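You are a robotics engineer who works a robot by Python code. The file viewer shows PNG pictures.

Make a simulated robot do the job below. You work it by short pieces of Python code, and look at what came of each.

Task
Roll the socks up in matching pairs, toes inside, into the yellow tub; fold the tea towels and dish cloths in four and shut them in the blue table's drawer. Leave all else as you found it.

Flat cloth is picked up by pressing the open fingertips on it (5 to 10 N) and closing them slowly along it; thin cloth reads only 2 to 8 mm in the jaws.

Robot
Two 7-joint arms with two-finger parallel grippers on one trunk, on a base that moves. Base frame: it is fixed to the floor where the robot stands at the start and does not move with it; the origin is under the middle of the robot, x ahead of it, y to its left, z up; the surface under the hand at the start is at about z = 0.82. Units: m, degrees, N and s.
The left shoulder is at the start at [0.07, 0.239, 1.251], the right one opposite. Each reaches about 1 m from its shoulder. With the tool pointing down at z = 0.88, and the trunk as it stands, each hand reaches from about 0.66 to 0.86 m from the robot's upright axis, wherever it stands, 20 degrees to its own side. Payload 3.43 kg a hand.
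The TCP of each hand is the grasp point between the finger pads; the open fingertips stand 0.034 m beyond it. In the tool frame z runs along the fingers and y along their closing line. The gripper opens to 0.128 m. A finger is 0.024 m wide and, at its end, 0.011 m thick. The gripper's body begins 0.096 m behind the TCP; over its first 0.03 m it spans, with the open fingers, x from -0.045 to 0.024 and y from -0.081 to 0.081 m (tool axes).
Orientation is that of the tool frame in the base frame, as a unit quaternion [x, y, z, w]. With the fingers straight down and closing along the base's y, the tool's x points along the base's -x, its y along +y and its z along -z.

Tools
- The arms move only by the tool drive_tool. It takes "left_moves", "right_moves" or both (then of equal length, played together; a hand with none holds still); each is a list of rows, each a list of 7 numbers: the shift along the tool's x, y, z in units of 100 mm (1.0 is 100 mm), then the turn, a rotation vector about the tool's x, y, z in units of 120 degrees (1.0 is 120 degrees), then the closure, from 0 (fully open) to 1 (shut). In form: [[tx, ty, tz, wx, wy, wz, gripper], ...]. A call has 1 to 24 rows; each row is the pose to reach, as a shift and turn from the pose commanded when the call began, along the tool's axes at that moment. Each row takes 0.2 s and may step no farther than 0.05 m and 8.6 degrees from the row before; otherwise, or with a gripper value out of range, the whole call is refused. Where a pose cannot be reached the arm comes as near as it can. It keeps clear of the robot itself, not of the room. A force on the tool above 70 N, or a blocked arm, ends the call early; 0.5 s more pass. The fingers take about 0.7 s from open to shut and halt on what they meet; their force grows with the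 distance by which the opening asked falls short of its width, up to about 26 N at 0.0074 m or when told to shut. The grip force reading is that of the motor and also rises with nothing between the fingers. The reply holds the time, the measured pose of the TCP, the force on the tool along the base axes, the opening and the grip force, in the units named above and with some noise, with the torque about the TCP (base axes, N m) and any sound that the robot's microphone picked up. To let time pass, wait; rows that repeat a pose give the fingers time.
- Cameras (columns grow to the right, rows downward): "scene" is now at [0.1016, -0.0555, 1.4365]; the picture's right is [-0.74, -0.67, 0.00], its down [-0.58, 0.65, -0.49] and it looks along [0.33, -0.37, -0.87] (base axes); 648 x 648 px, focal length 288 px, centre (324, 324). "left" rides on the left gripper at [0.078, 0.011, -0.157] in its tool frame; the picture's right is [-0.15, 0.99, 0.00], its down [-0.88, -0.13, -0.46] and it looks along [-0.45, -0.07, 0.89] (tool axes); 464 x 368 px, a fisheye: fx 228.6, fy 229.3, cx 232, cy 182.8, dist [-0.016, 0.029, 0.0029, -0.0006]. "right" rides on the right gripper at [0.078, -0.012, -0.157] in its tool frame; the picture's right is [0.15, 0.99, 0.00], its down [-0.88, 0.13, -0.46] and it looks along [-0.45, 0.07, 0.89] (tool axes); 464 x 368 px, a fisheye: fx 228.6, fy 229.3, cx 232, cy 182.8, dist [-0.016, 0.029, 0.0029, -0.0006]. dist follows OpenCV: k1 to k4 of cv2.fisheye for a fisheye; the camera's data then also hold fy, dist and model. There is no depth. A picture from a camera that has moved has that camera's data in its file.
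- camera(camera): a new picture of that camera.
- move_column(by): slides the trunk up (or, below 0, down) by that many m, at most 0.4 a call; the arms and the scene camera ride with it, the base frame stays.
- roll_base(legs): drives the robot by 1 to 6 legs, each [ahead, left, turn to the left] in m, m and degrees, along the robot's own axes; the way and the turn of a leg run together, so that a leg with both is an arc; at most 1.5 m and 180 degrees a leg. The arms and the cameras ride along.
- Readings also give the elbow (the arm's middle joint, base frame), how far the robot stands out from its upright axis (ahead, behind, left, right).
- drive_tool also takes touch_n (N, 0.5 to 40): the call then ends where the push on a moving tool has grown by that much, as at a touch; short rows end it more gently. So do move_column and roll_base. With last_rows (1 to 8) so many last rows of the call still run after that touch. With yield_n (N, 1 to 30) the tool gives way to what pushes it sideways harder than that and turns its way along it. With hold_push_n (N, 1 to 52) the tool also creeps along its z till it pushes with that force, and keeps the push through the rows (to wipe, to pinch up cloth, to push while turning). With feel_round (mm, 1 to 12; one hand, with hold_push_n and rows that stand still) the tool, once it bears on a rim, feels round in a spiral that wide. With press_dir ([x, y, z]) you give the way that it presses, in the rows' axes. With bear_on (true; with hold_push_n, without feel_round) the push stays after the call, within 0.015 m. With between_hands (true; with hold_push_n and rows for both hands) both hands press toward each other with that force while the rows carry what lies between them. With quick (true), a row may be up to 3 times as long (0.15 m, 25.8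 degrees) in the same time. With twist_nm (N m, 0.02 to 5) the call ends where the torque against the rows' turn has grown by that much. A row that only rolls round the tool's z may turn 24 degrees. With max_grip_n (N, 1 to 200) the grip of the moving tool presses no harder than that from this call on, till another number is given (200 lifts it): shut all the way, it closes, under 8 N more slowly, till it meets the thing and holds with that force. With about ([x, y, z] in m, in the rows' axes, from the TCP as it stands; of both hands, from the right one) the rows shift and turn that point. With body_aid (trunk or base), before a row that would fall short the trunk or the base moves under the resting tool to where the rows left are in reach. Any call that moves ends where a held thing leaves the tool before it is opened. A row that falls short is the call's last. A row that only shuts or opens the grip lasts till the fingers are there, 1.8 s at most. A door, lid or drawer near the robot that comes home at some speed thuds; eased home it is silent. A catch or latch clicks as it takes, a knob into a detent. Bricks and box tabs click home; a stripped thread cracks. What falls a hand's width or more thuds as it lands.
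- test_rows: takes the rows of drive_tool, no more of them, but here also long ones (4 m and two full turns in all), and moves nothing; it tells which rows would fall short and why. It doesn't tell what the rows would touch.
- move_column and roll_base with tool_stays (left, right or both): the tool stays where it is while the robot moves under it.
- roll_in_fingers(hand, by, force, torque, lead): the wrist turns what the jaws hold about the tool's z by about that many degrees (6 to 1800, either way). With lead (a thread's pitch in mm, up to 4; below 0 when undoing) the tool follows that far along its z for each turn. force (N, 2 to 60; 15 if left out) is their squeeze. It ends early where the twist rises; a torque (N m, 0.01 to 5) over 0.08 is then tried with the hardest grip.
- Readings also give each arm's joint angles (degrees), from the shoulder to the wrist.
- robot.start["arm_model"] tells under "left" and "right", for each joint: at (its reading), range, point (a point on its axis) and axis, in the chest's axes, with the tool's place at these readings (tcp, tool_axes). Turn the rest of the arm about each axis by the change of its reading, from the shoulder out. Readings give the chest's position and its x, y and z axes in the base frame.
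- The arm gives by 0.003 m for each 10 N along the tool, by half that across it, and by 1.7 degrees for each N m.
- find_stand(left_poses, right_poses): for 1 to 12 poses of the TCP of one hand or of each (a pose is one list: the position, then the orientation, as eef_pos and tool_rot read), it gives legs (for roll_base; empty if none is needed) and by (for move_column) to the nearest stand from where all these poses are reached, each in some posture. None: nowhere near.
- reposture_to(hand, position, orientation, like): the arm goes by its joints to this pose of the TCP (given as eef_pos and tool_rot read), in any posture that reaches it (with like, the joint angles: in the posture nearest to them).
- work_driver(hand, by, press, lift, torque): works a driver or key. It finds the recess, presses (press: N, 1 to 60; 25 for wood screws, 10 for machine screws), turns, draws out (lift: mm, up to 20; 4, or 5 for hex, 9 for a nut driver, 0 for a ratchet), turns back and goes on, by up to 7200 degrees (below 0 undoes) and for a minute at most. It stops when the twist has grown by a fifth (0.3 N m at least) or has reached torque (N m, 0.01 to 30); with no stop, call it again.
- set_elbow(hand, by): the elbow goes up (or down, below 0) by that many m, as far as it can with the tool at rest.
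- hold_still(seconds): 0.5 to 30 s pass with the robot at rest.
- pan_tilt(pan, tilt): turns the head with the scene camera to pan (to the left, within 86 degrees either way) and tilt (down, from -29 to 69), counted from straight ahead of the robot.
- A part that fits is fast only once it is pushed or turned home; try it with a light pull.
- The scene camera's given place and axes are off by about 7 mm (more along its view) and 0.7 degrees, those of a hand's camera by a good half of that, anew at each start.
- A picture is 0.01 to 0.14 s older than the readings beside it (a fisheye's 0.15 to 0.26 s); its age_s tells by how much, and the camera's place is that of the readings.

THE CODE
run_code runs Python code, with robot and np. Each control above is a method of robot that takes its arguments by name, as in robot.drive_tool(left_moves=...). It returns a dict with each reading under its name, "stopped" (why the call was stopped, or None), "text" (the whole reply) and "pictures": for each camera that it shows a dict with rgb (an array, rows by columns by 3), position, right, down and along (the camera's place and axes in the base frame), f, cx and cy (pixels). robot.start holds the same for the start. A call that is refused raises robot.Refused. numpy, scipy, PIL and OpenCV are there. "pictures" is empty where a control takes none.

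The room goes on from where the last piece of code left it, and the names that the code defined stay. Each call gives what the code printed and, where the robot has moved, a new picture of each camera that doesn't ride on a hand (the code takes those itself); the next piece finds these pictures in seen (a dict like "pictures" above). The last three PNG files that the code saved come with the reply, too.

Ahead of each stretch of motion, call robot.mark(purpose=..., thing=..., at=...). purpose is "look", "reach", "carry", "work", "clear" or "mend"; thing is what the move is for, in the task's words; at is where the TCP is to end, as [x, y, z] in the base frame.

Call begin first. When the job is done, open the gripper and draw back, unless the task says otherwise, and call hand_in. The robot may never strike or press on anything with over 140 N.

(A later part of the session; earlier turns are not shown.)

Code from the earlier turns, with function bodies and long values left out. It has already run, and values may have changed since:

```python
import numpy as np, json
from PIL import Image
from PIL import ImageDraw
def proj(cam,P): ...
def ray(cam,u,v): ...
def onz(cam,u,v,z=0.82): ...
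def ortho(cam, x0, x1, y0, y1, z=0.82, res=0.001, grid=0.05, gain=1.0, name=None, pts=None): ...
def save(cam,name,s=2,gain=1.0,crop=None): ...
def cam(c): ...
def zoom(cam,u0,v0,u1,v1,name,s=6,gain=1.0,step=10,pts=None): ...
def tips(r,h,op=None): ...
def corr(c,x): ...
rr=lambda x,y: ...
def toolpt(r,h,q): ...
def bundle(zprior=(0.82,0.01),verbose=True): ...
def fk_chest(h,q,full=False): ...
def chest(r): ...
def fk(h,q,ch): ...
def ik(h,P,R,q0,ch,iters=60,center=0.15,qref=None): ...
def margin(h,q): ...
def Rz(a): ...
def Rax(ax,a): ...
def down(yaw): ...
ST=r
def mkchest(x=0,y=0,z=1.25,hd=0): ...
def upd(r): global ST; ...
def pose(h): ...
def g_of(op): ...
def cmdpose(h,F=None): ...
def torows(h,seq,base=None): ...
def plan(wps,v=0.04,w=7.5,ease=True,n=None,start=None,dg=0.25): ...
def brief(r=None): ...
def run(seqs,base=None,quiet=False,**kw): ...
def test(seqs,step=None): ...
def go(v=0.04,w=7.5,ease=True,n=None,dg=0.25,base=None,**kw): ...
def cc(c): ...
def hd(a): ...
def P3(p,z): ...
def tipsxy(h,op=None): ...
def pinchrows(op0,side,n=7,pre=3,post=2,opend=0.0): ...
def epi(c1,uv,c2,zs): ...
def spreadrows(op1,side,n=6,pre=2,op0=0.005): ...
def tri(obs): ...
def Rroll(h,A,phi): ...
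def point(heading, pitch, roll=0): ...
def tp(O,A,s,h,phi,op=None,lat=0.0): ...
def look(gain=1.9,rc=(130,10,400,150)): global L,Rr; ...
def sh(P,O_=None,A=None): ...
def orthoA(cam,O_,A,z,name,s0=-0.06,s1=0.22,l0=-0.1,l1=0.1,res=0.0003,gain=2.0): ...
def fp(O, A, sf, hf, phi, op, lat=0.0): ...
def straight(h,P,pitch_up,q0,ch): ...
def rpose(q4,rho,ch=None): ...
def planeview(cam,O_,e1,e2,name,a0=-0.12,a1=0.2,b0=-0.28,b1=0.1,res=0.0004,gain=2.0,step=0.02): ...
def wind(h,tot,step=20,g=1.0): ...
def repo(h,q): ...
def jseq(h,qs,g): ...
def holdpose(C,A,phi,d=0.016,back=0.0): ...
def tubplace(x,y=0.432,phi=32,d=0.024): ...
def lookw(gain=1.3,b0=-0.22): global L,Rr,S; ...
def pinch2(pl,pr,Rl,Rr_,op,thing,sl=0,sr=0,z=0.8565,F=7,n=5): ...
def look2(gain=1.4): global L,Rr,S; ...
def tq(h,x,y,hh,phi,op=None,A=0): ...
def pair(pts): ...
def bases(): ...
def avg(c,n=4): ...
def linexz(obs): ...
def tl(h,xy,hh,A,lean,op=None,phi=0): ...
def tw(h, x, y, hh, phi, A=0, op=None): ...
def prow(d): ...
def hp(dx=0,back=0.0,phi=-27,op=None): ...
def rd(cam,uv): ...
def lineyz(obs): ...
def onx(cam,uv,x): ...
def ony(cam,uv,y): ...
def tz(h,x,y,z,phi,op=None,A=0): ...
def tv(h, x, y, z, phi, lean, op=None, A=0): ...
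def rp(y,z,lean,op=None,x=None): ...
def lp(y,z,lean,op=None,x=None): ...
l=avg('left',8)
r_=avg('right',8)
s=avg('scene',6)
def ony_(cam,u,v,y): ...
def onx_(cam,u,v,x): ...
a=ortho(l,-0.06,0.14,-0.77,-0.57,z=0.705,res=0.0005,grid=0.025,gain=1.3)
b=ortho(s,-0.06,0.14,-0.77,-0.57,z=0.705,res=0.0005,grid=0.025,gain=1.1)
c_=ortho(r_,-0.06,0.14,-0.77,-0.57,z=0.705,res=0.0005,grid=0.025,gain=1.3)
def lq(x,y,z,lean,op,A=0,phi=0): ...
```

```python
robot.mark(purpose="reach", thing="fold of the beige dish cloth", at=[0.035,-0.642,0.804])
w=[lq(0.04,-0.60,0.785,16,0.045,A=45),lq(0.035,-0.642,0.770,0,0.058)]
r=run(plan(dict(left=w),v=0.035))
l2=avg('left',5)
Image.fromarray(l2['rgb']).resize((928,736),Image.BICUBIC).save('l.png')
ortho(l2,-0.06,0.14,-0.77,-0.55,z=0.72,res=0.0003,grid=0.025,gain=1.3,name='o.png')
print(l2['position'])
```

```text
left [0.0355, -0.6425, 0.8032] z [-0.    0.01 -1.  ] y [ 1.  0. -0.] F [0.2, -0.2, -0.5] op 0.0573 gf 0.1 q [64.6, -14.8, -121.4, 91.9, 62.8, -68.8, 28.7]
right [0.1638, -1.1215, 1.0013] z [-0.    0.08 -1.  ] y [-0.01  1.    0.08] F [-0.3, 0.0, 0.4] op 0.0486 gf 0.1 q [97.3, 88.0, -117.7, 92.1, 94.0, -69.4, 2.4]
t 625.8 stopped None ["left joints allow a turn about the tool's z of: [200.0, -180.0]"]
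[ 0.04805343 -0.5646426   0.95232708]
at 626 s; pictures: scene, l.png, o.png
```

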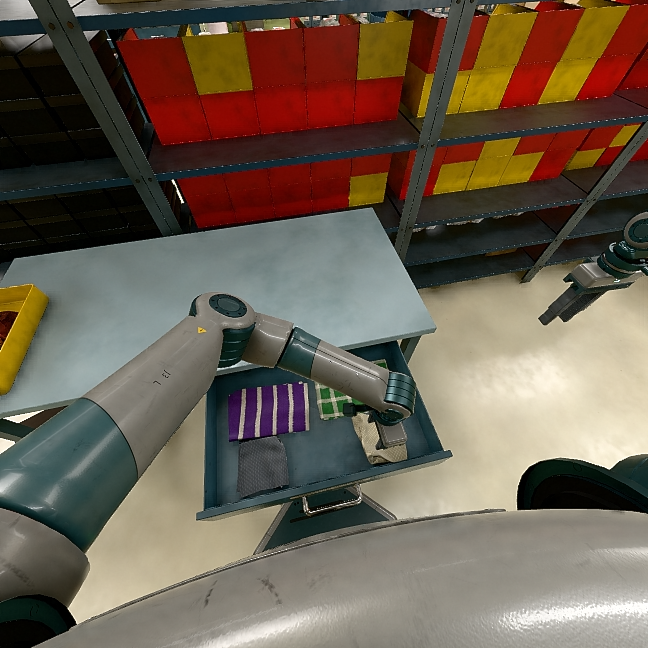

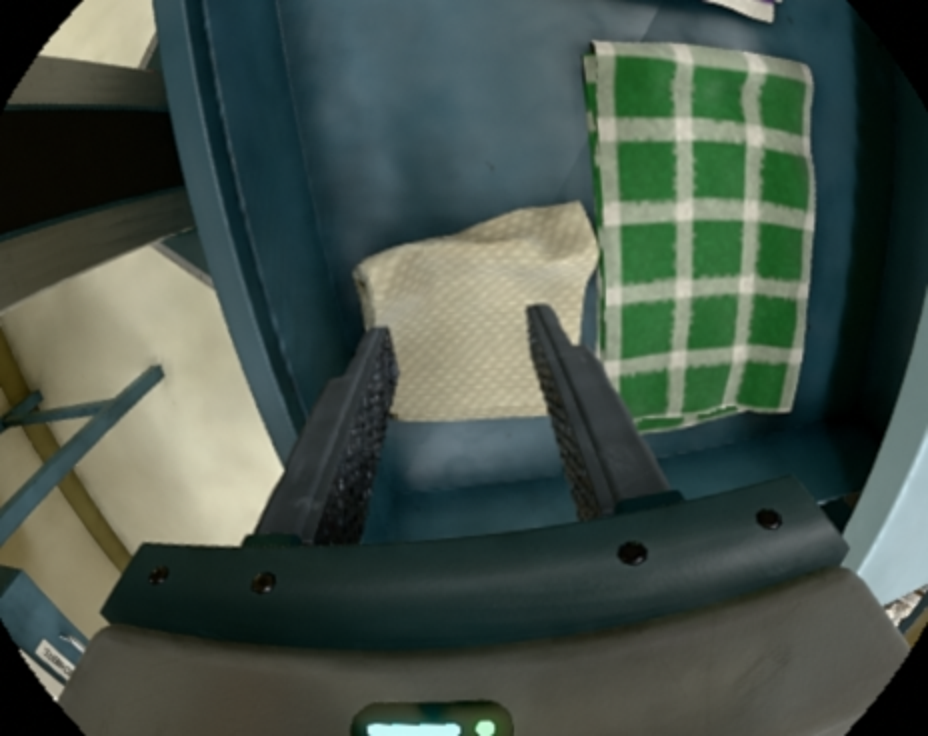

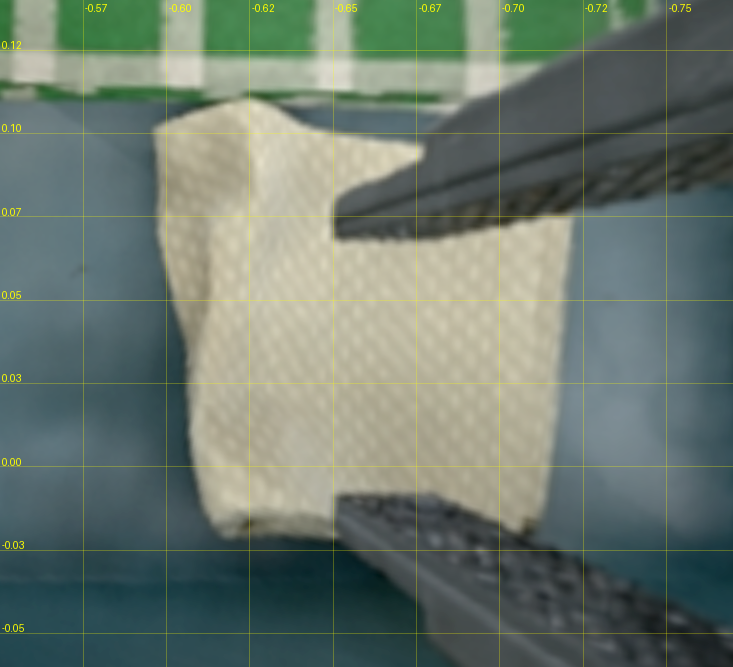

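```python
robot.mark(purpose="work", thing="fold of the beige dish cloth", at=[0.04,-0.618,0.73])
w=[lq(0.04,-0.639,0.745,0,0.058),lq(0.04,-0.622,0.71,0,0.058),lq(0.04,-0.618,0.688,0,0.058)]
r=run(plan(dict(left=w),v=0.012),touch_n=5)
l3=avg('left',5); r3=avg('right',5)
Image.fromarray(l3['rgb']).resize((928,736),Image.BICUBIC).save('l.png')
zoom(r3,340,30,460,150,'z2.png',7,1.3)
```

```text
left [0.0404, -0.6195, 0.7317] z [-0. -0. -1.] y [ 1.   -0.01  0.  ] F [0.2, -0.9, 2.1] op 0.0573 gf 0.2 q [54.1, -9.8, -119.8, 85.1, 53.6, -68.3, 21.0]
right [0.1641, -1.1216, 1.0008] z [-0.    0.08 -1.  ] y [-0.01  1.    0.08] F [0.0, 0.0, 0.6] op 0.0486 gf 0.2 q [97.2, 87.9, -117.8, 91.9, 94.0, -69.3, 2.3]
t 629.8 stopped stopped in row 9 (left hand): the force on the tool changed by as much as was asked; the commanded pose now lies on the row's line, as far along as the tool got ["left joints allow a turn about the tool's z of: [120.0, -190.0]", "stopped in row 9 (left hand): the force on the tool changed by as much as was asked; the commanded pose now lies on the row's line, as far along as the tool got"]
at 630 s; pictures: scene, l.png, z2.png
```

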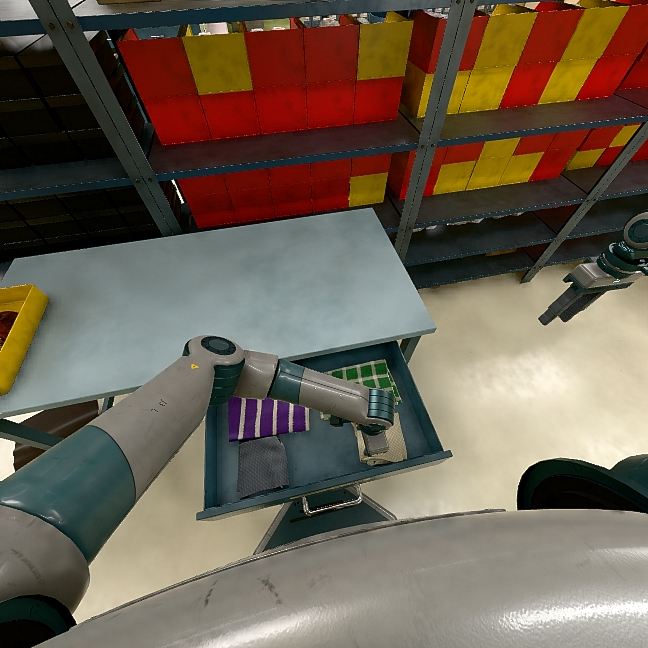

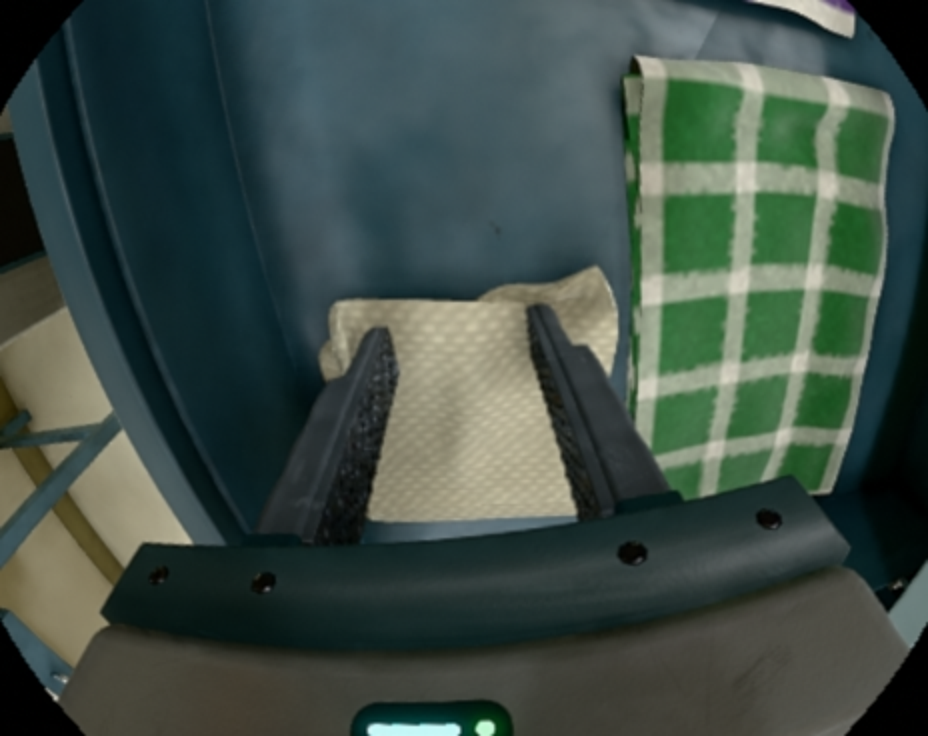

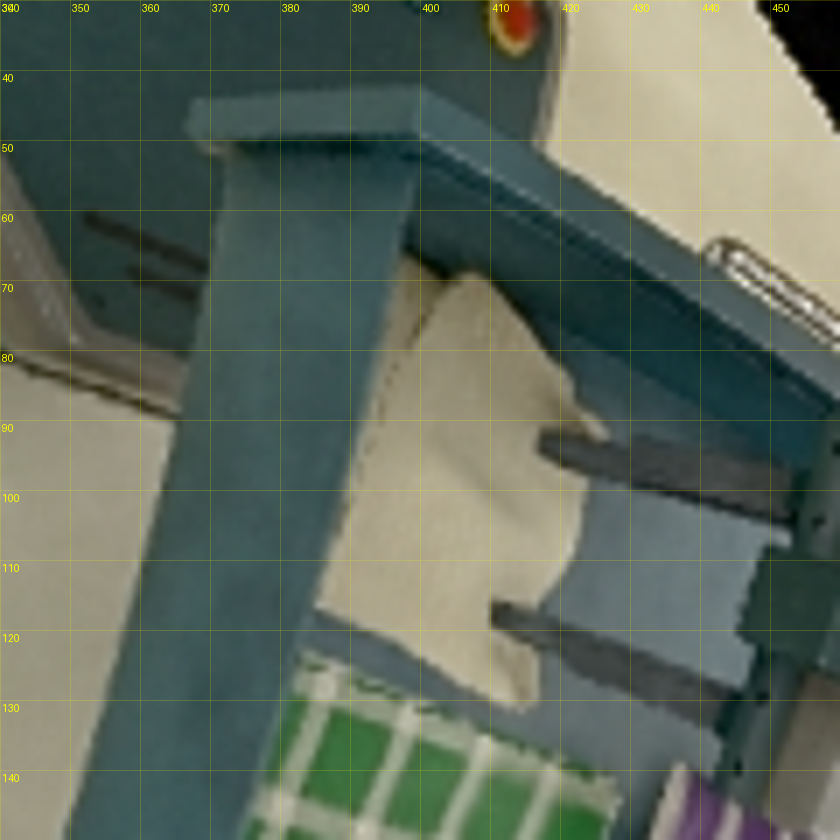

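```python
robot.mark(purpose="clear", thing="beige dish cloth", at=[0.035,-0.60,0.83])
w=[lq(0.04,-0.618,0.74,0,0.058),lq(0.035,-0.595,0.795,0,0.055)]
r=run(plan(dict(left=w),v=0.025))
l3=avg('left',5); r3=avg('right',5); s3=avg('scene',5)
Image.fromarray(l3['rgb']).resize((928,736),Image.BICUBIC).save('l.png')
zoom(r3,340,50,440,150,'z2.png',8,1.3)
a=ortho(l3,-0.06,0.14,-0.77,-0.57,z=0.705,res=0.0005,grid=0.025,gain=1.3)
b=ortho(s3,-0.06,0.14,-0.77,-0.57,z=0.705,res=0.0005,grid=0.025,gain=1.1)
c_=ortho(r3,-0.06,0.14,-0.77,-0.57,z=0.705,res=0.0005,grid=0.025,gain=1.3)
Image.fromarray(np.hstack([a,b,c_])).save('o.png')
```

```text
left [0.0346, -0.5949, 0.8287] z [ 0.  0. -1.] y [1. 0. 0.] F [0.2, -0.8, -0.1] op 0.0543 gf 0.0 q [62.2, -6.1, -115.3, 102.8, 57.1, -77.1, 29.0]
right [0.1637, -1.1215, 1.0013] z [-0.    0.08 -1.  ] y [-0.01  1.    0.08] F [0.1, -0.2, 0.7] op 0.0486 gf 0.1 q [97.3, 87.9, -117.8, 92.0, 94.0, -69.3, 2.3]
t 631.6 stopped None ["left joints allow a turn about the tool's z of: [210.0, -190.0]"]
at 632 s; pictures: scene, l.png, z2.png, o.png
```

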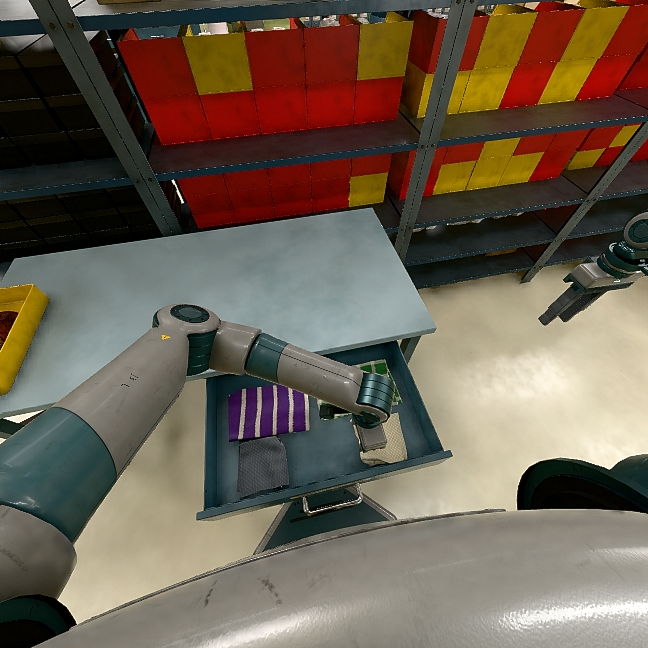

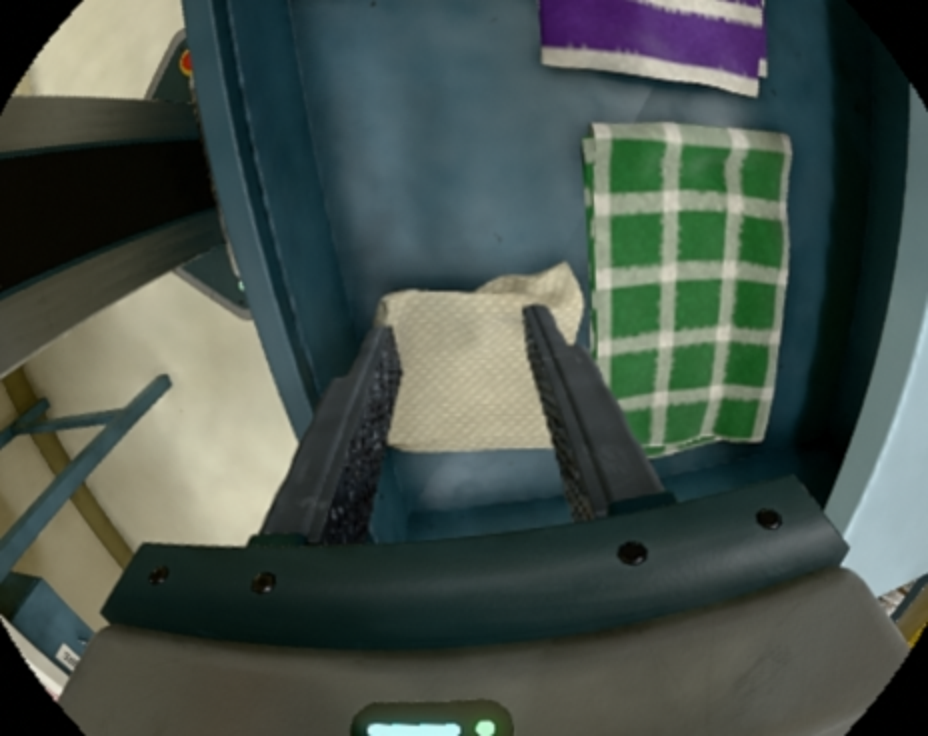

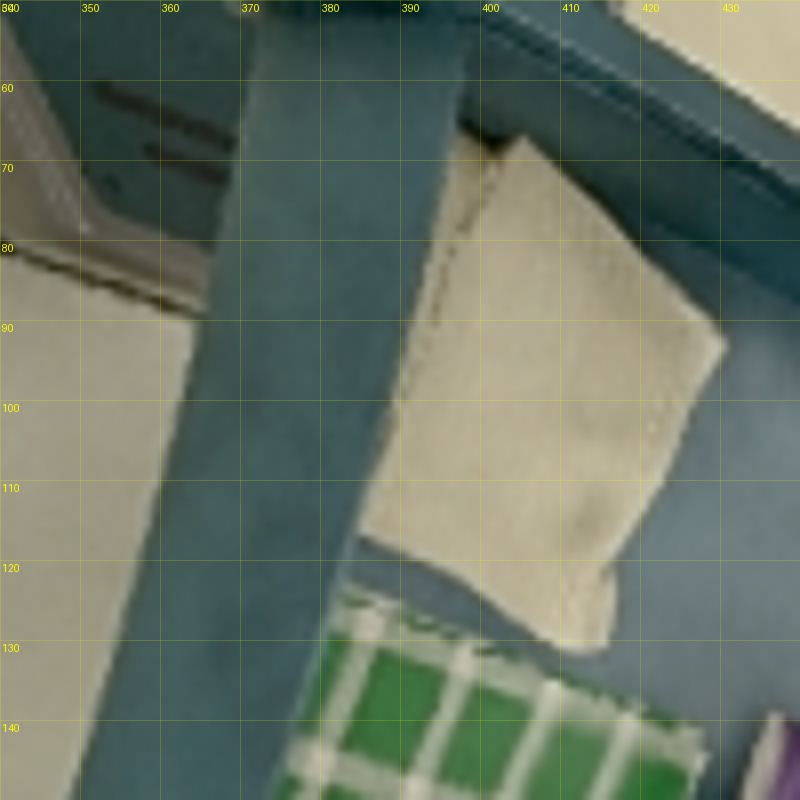

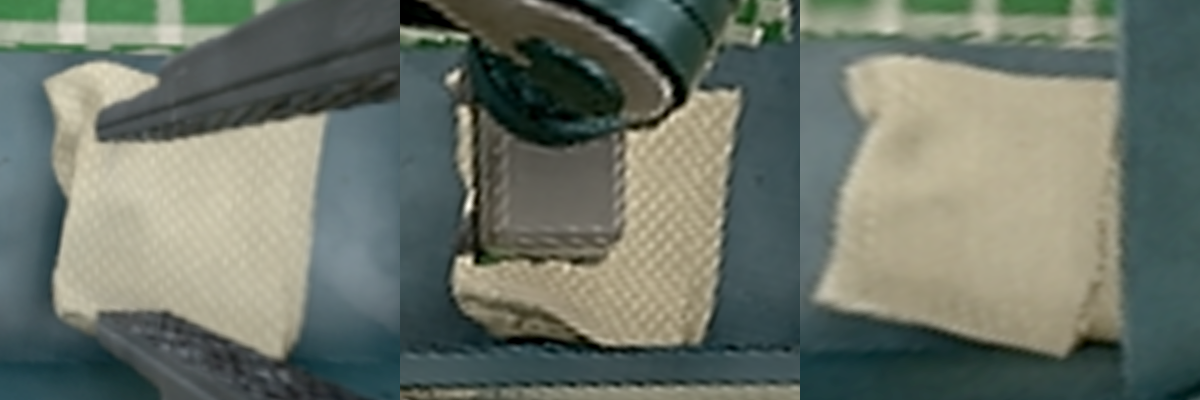

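```python
zoom(s3,285,465,385,535,'z.png',10)
print([np.round(onz(s3,u,v,0.7135),3) for u,v in [(312,511.5),(335,506),(356,501)]])
w=[lq(-0.03,-0.555,0.835,0,0.04,phi=-8),lq(-0.115,-0.505,0.82,0,0.03,phi=-20),hp(-0.36,0.045,op=0.028),hp(-0.36,0,op=0.028),hp(-0.18,0,op=0.0),hp(0.0,0,op=0.0),hp(0.0,0.06,op=0.03)]
for p_,R_,o_ in w: print(np.round(p_,3))
t=test(plan(dict(left=w),v=0.04))
```

```text
[array([-0.097, -0.443,  0.714]), array([-0.098, -0.501,  0.714]), array([-0.098, -0.556,  0.714])]
[-0.035 -0.555  0.869]
[-0.127 -0.505  0.852]
[-0.128 -0.49   0.767]
[-0.108 -0.49   0.727]
[ 0.072 -0.49   0.727]
[ 0.252 -0.49   0.727]
[ 0.225 -0.49   0.78 ]
22 rows: every row is in reach
at 632 s; pictures: scene, z.png
```

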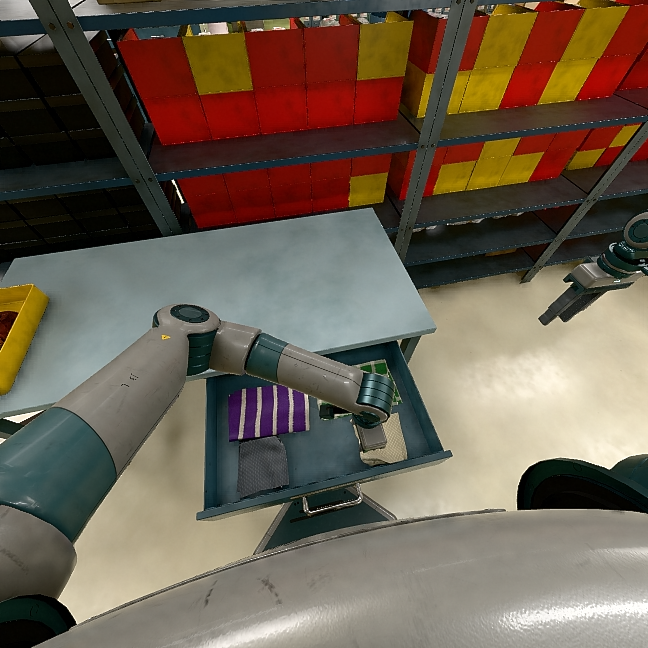

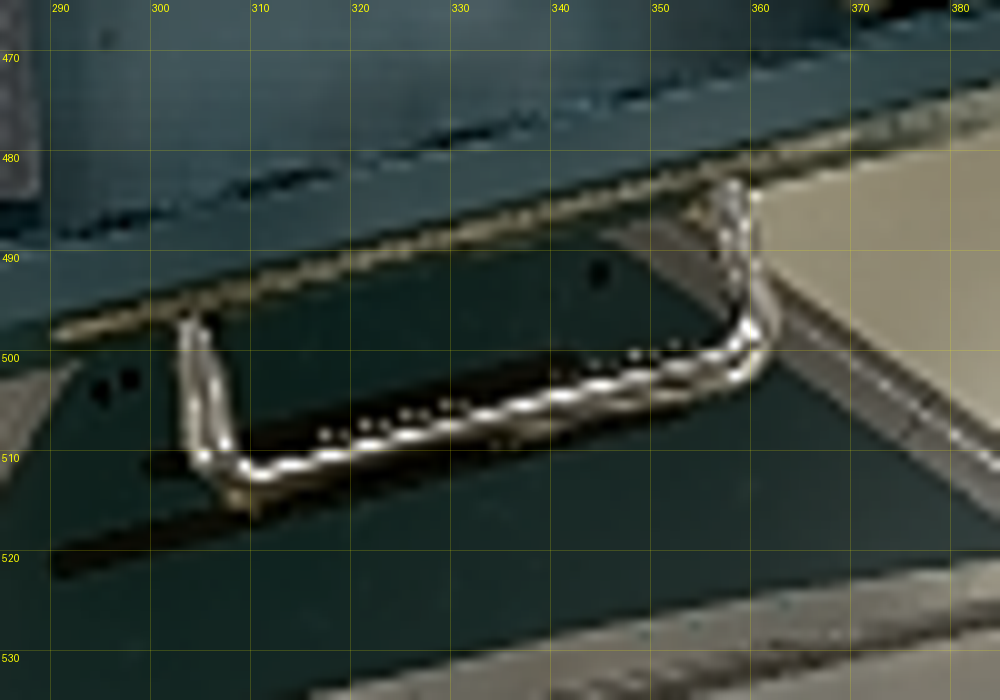

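```python
robot.mark(purpose="reach", thing="drawer handle", at=[-0.108,-0.49,0.727])
r=run(plan(dict(left=w[:3]),v=0.035))
l4=avg('left',4)
I=Image.fromarray(l4['rgb']).resize((928,736),Image.BICUBIC); D=ImageDraw.Draw(I)
for y in np.arange(-0.56,-0.43,0.02):
    u,v=proj(l4,np.array([-0.101,y,0.7135]))*2; D.ellipse([u-2,v-2,u+2,v+2],fill=(255,0,0))
I.save('l.png')
```

```text
left [-0.1275, -0.4895, 0.7678] z [ 0.45  0.   -0.89] y [ 0.89 -0.    0.45] F [1.4, -3.0, 0.0] op 0.0294 gf 0.0 q [39.0, -7.7, -140.1, 115.1, 14.2, -110.0, 56.0]
right [0.1639, -1.1215, 1.0011] z [-0.    0.08 -1.  ] y [-0.01  1.    0.08] F [0.4, 0.2, 1.3] op 0.0486 gf 0.0 q [97.2, 87.8, -117.8, 91.7, 94.2, -69.3, 2.2]
t 634.2 stopped None ["left joints allow a turn about the tool's z of: [230.0, -190.0]"]
at 634 s; pictures: scene, l.png
```

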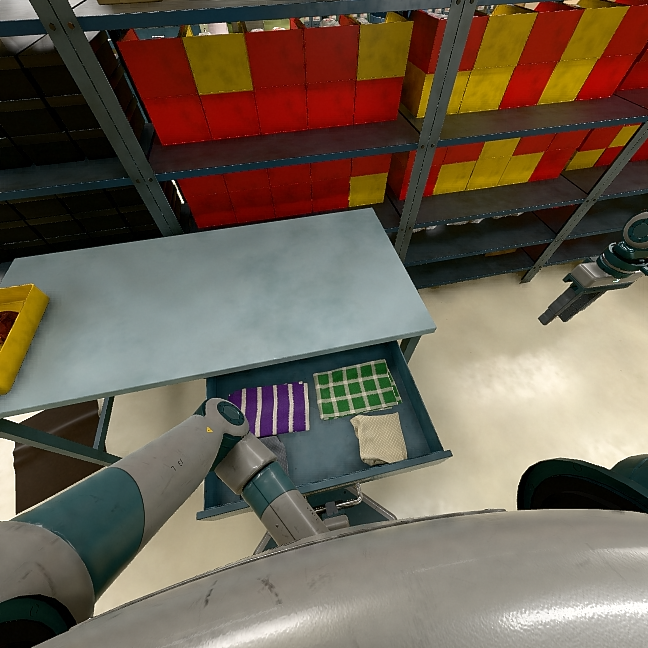

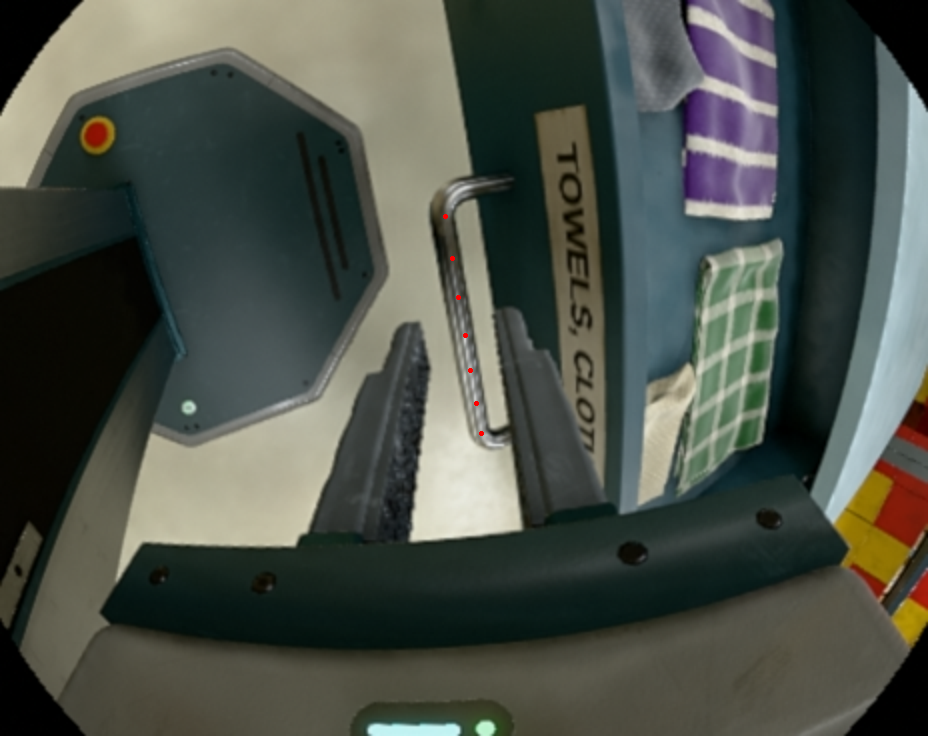

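```python
s5=avg('scene',8)
ortho(s5,-0.08,0.32,-0.83,-0.17,z=0.70,res=0.0006,grid=0.05,gain=1.15,name='o.png')
zoom(s5,335,395,425,480,'z.png',10)
```

```text
at 634 s; pictures: o.png, z.png
```

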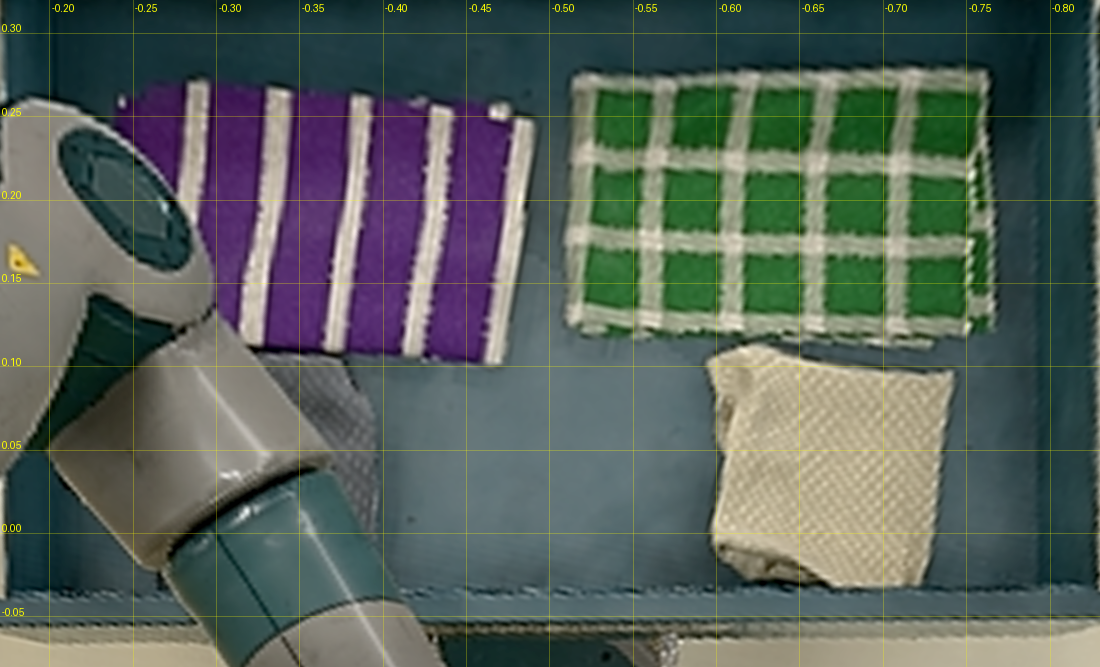

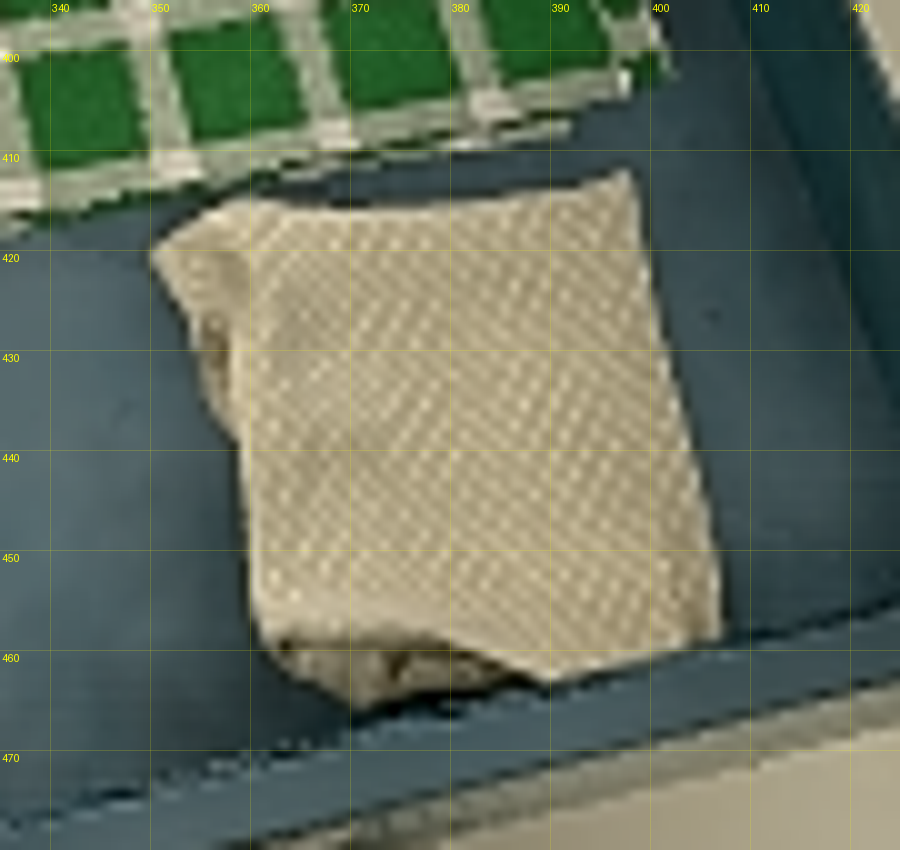

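```python
robot.mark(purpose="reach", thing="drawer handle", at=[-0.108,-0.49,0.727])
r=run(plan(dict(left=[hp(-0.36,0,op=0.028),hp(-0.36,0,op=0.0)]),v=0.018,dg=0.1))
if not r['stopped'] and 0.005<ST['left_opening']<0.02:
    robot.mark(purpose="work", thing="drawer", at=[0.253,-0.49,0.727])
    p_,R_=pose('left'); print(p_)
    sq=plan(dict(left=[(np.array([0.228,p_[1]+0.001,p_[2]]),R_,0.0)]),v=0.026)
    r=run(sq)
```

```text
left [-0.107, -0.4902, 0.7275] z [ 0.46 -0.   -0.89] y [0.89 0.01 0.46] F [3.9, -3.1, 2.6] op 0.0117 gf 26.3 q [33.7, -0.6, -133.5, 108.3, 5.1, -104.0, 45.4]
right [0.1637, -1.1214, 1.0011] z [-0.    0.08 -1.  ] y [-0.01  1.    0.08] F [0.4, 0.2, 1.3] op 0.0486 gf 0.0 q [97.1, 87.7, -117.9, 91.7, 94.2, -69.1, 2.2]
t 636.7 stopped None ['left_mean force: [4.73, -3.28, 3.58]', 'right_mean force: [0.39, 0.06, 1.34]', "left joints allow a turn about the tool's z of: [230.0, -190.0]"]
[-0.107  -0.4902  0.7275]
left [0.2258, -0.4885, 0.7273] z [ 0.45  0.01 -0.89] y [0.89 0.01 0.45] F [-2.3, 3.3, 6.7] op 0.0117 gf 26.0 q [54.9, 7.0, -116.8, 88.0, 23.1, -70.6, 21.0]
right [0.1635, -1.1212, 1.0015] z [-0.    0.07 -1.  ] y [-0.01  1.    0.07] F [-0.3, -0.1, 0.2] op 0.0486 gf 0.1 q [97.2, 87.9, -117.8, 91.7, 94.2, -69.3, 2.1]
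t 640.0 stopped None ["left joints allow a turn about the tool's z of: [220.0, -220.0]"]
at 640 s; pictures: scene
```

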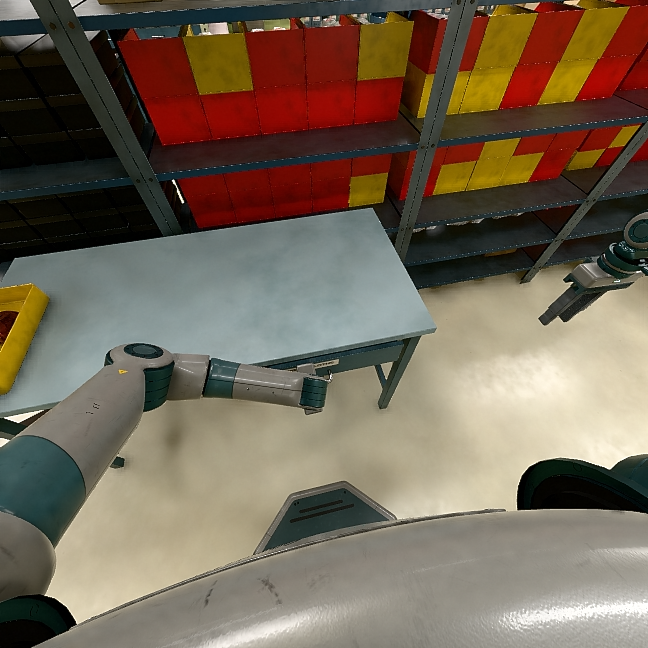

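```python
robot.mark(purpose="work", thing="drawer", at=[0.253,-0.489,0.727])
p_,R_=pose('left')
sq=plan(dict(left=[(np.array([0.260,p_[1],p_[2]]),R_,0.0)]),v=0.005)
r=run(sq,touch_n=9); print(r['text'][-600:])
l6=avg('left',4)
Image.fromarray(l6['rgb']).resize((928,736),Image.BICUBIC).save('l.png')
```

```text
left [0.2531, -0.4884, 0.7273] z [ 0.45  0.01 -0.89] y [0.89 0.01 0.45] F [-3.0, 0.3, 3.2] op 0.0117 gf 26.6 q [56.3, 6.5, -116.6, 84.4, 25.5, -67.2, 18.9]
right [0.1639, -1.1217, 1.0012] z [-0.    0.08 -1.  ] y [-0.01  1.    0.08] F [-0.4, 0.2, 0.2] op 0.0486 gf 0.0 q [97.2, 87.8, -117.8, 91.7, 94.2, -69.2, 2.1]
t 642.3 stopped stopped in row 8 (left hand): the force on the tool changed by as much as was asked; the commanded pose now lies on the row's line, as far along as the tool got ["left joints allow a turn about the tool's z of: [210.0, -220.0]", 'heard: thud', "stopped in row 8 (left hand): the force on the tool changed by as much as was asked; the commanded pose now lies on the row's line, as far along as the tool got"]
.2, 87.8, -117.8, 91.7, 94.2, -69.2, 2.1]
right_elbow: [-0.155, -1.127, 1.358]
left joints allow a turn about the tool's z of: [210.0, -220.0]
trunk travel left (down, up): [-0.848, 0.092]
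robot x, y, heading: [-0.2776, -0.4606, 0.4]
stands out: [0.56, 0.3, 0.34, 0.75]
chest position: [-0.2701, -0.4638, 1.3674]
chest axes: [[1.0, 0.0037, -0.0028], [-0.0037, 1.0, 0.0021], [0.0028, -0.0021, 1.0]]
head pan, tilt: [-12.0, 55.0]
heard: thud
stopped in row 8 (left hand): the force on the tool changed by as much as was asked; the commanded pose now lies on the row's line, as far along as the tool got
at 642 s; pictures: scene, l.png
```

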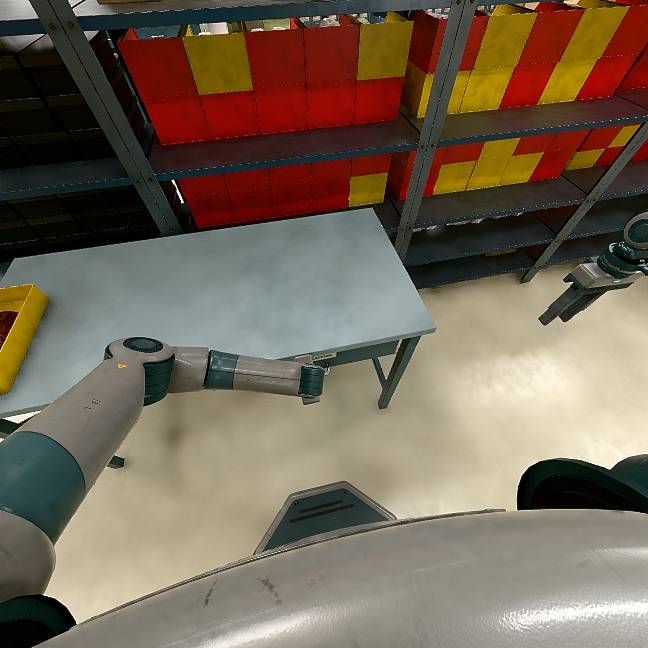

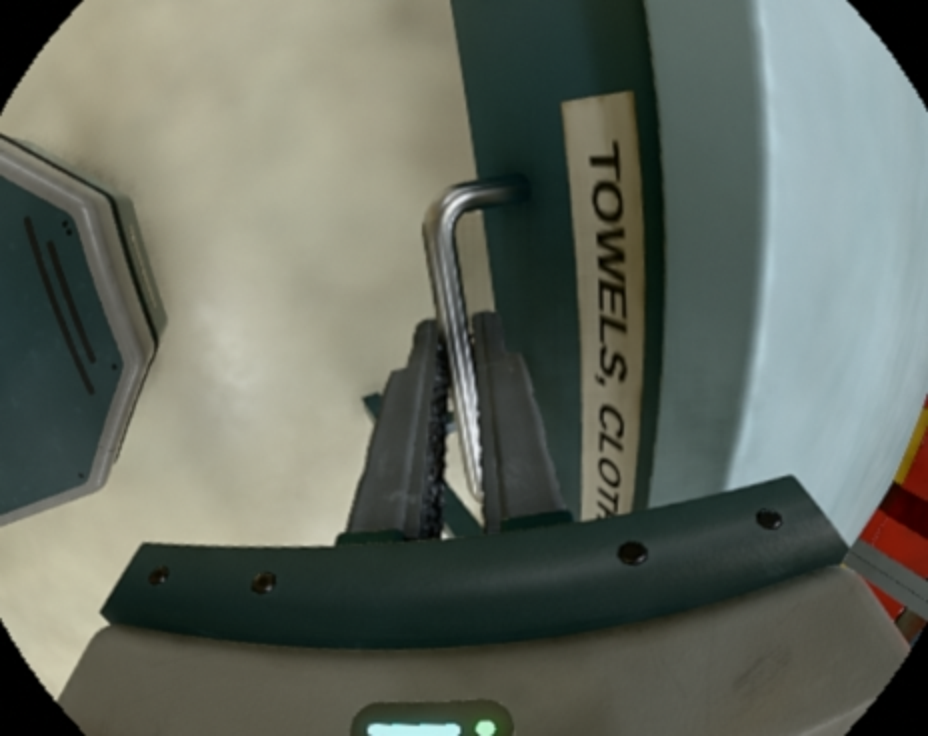

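```python
p_,R_=pose('left'); pr0,Rr0=pose('right')
robot.mark(purpose="clear", thing="drawer handle", at=[0.13,-0.43,0.90])
wl=[(p_,R_,0.028),(p_-0.055*R_[:,2],R_,0.028),(p_-0.11*R_[:,2]+np.array([-0.02,0.01,0]),R_,0.07),(np.array([0.12,-0.44,0.90]),Rroll('left',0,-15),0.128)]
wr=[(pr0,Rr0,None),(pr0,Rr0,None),(pr0,Rr0,0.08),(pr0,Rr0,0.128)]
sq=plan(dict(left=wl,right=wr),v=0.025,dg=0.1); t=test(sq)
if 'fall short' not in t['text']:
    r=run(sq)
s7=avg('scene',5); l7=avg('left',4)
Image.fromarray(l7['rgb']).resize((928,736),Image.BICUBIC).save('l.png')
print([np.round(onz(s7,u,v,0.7135),3) for u,v in [(310,375),(325,372)]])
zoom(s7,200,300,460,440,'z.png',4)
```

```text
14 rows: every row is in reach
left [0.1198, -0.4405, 0.8991] z [ 0.26  0.   -0.97] y [ 0.97 -0.    0.26] F [1.2, -2.3, 0.2] op 0.1278 gf 0.0 q [65.4, 16.7, -109.9, 125.8, 41.2, -90.3, 25.7]
right [0.1639, -1.1218, 1.001] z [-0.01  0.08 -1.  ] y [-0.01  1.    0.08] F [0.5, 0.0, 0.5] op 0.1275 gf 0.1 q [97.0, 87.8, -117.7, 91.4, 94.6, -69.4, 1.7]
t 646.6 stopped None ["left joints allow a turn about the tool's z of: [230.0, -190.0]", "right joints allow a turn about the tool's z of: [170.0, -170.0]"]
[array([ 0.267, -0.503,  0.714]), array([ 0.267, -0.553,  0.714])]
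at 647 s; pictures: scene, l.png, z.png
```

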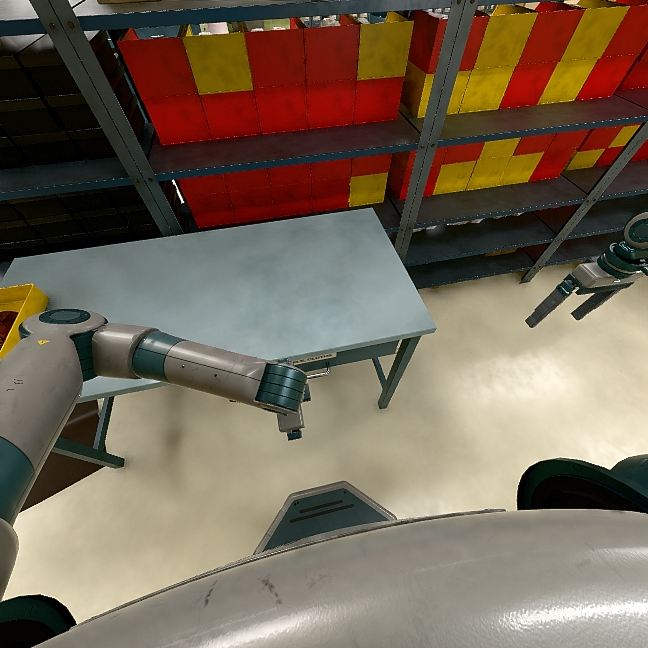

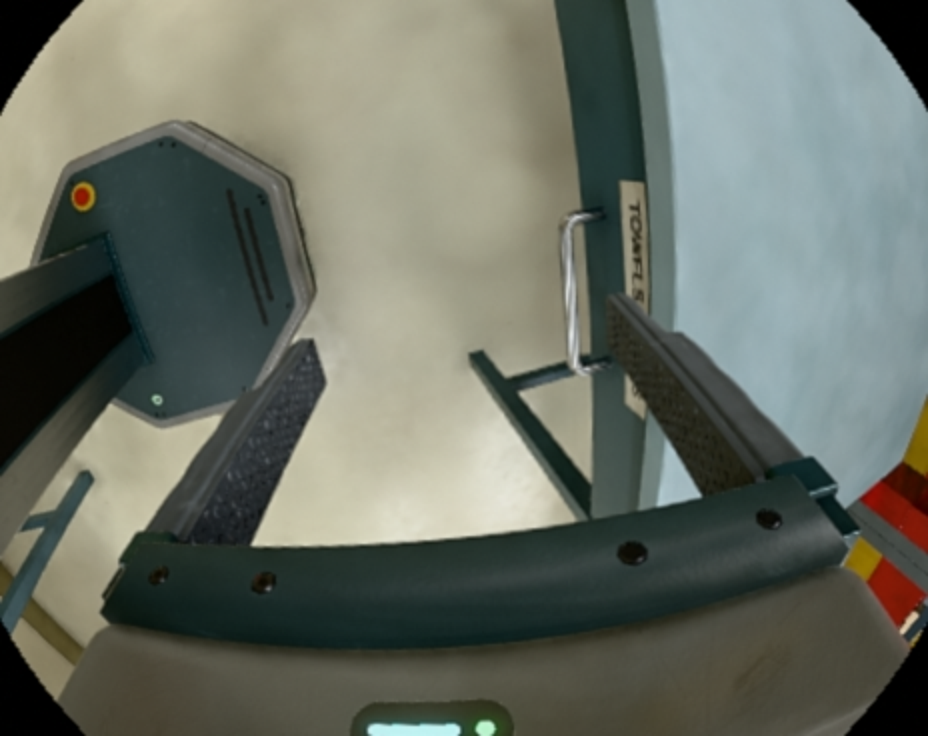

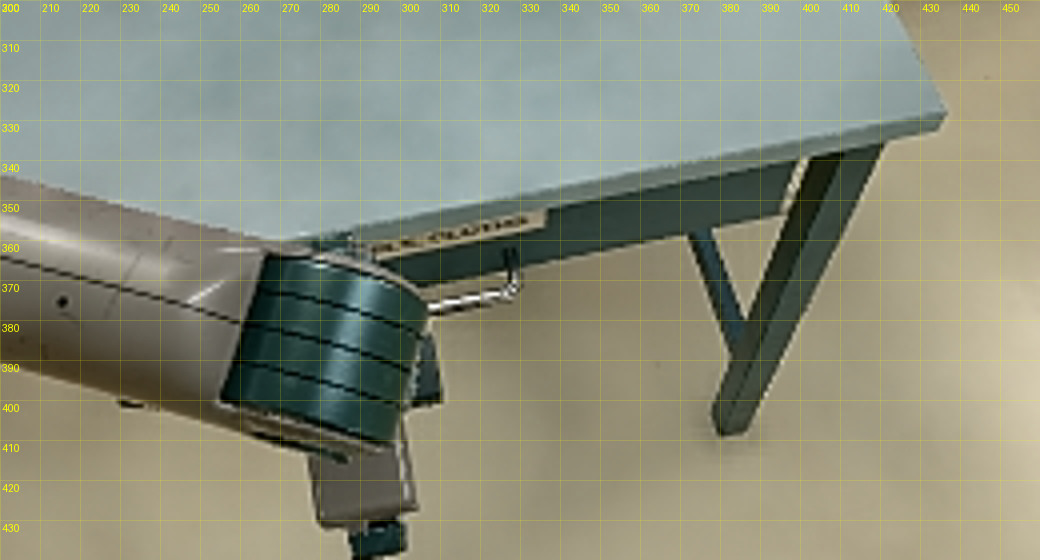

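```python
print([np.round(onz(l7,u/2,v/2,0.7135),4) for u,v in [(567,240),(570,290),(573,350)]])
st=robot.start['pictures']
print(st.keys())
Image.fromarray(st['scene']['rgb']).resize((972,972),Image.BICUBIC).save('s0.png')
zoom(s7,0,250,130,400,'z.png',6,1.2)
```

```text
[array([ 0.2576, -0.4444,  0.7135]), array([ 0.2568, -0.4877,  0.7135]), array([ 0.2563, -0.5441,  0.7135])]
dict_keys(['scene', 'right', 'left'])
at 647 s; pictures: s0.png, z.png
```

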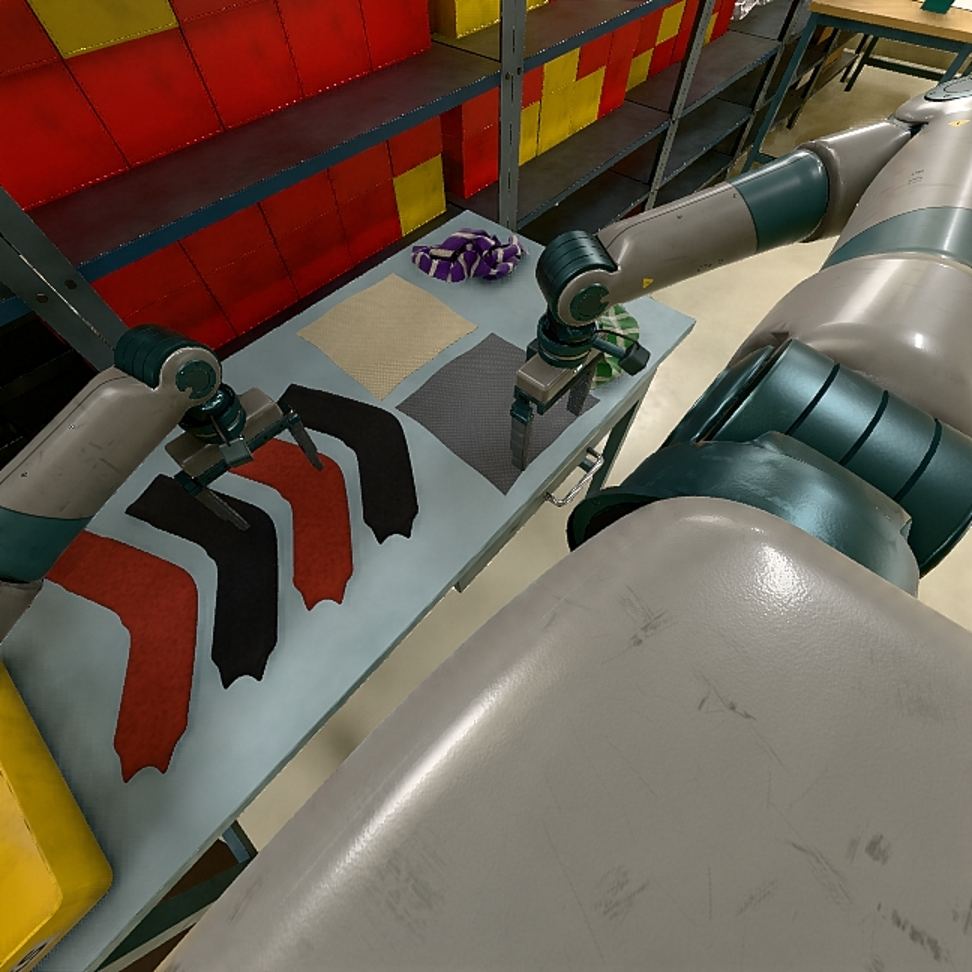

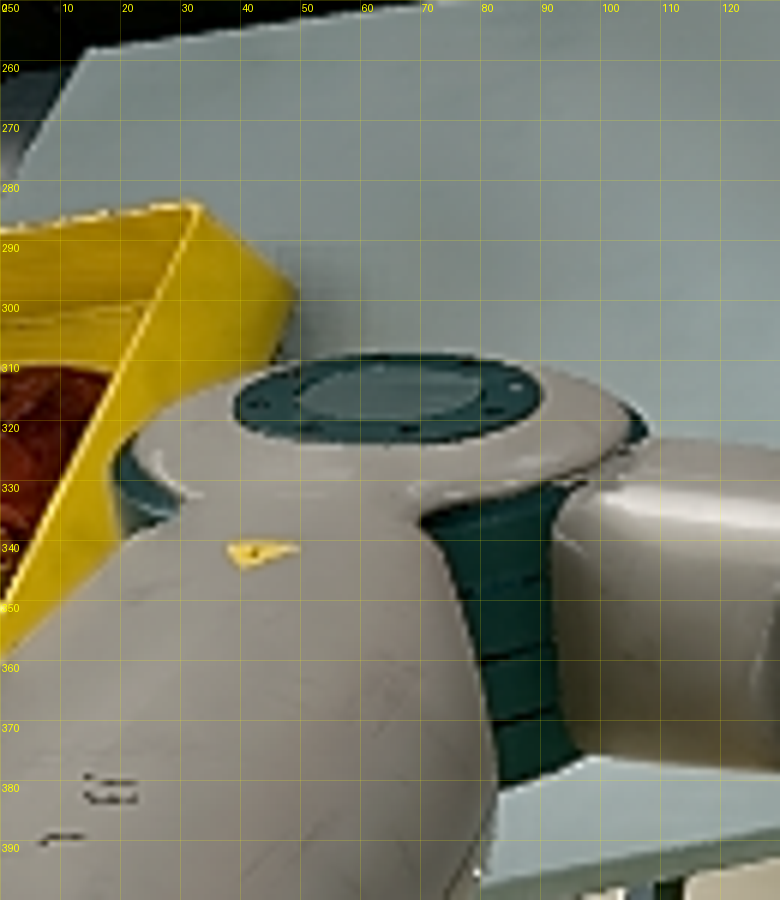

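```python
robot.mark(purpose="look", thing="socks in the yellow tub", at=[float(v) for v in pose('left')[0]])
r=upd(robot.pan_tilt(pan=25,tilt=45))
s8=avg('scene',8)
u,v=proj(s8,np.array([0.5,0.35,0.86])); print(u,v)
zoom(s8,int(u-75),int(v-70),int(u+75),int(v+70),'z.png',7,1.5)
```

```text
220.74112334524807 293.7740944727269
at 648 s; pictures: scene, z.png
```

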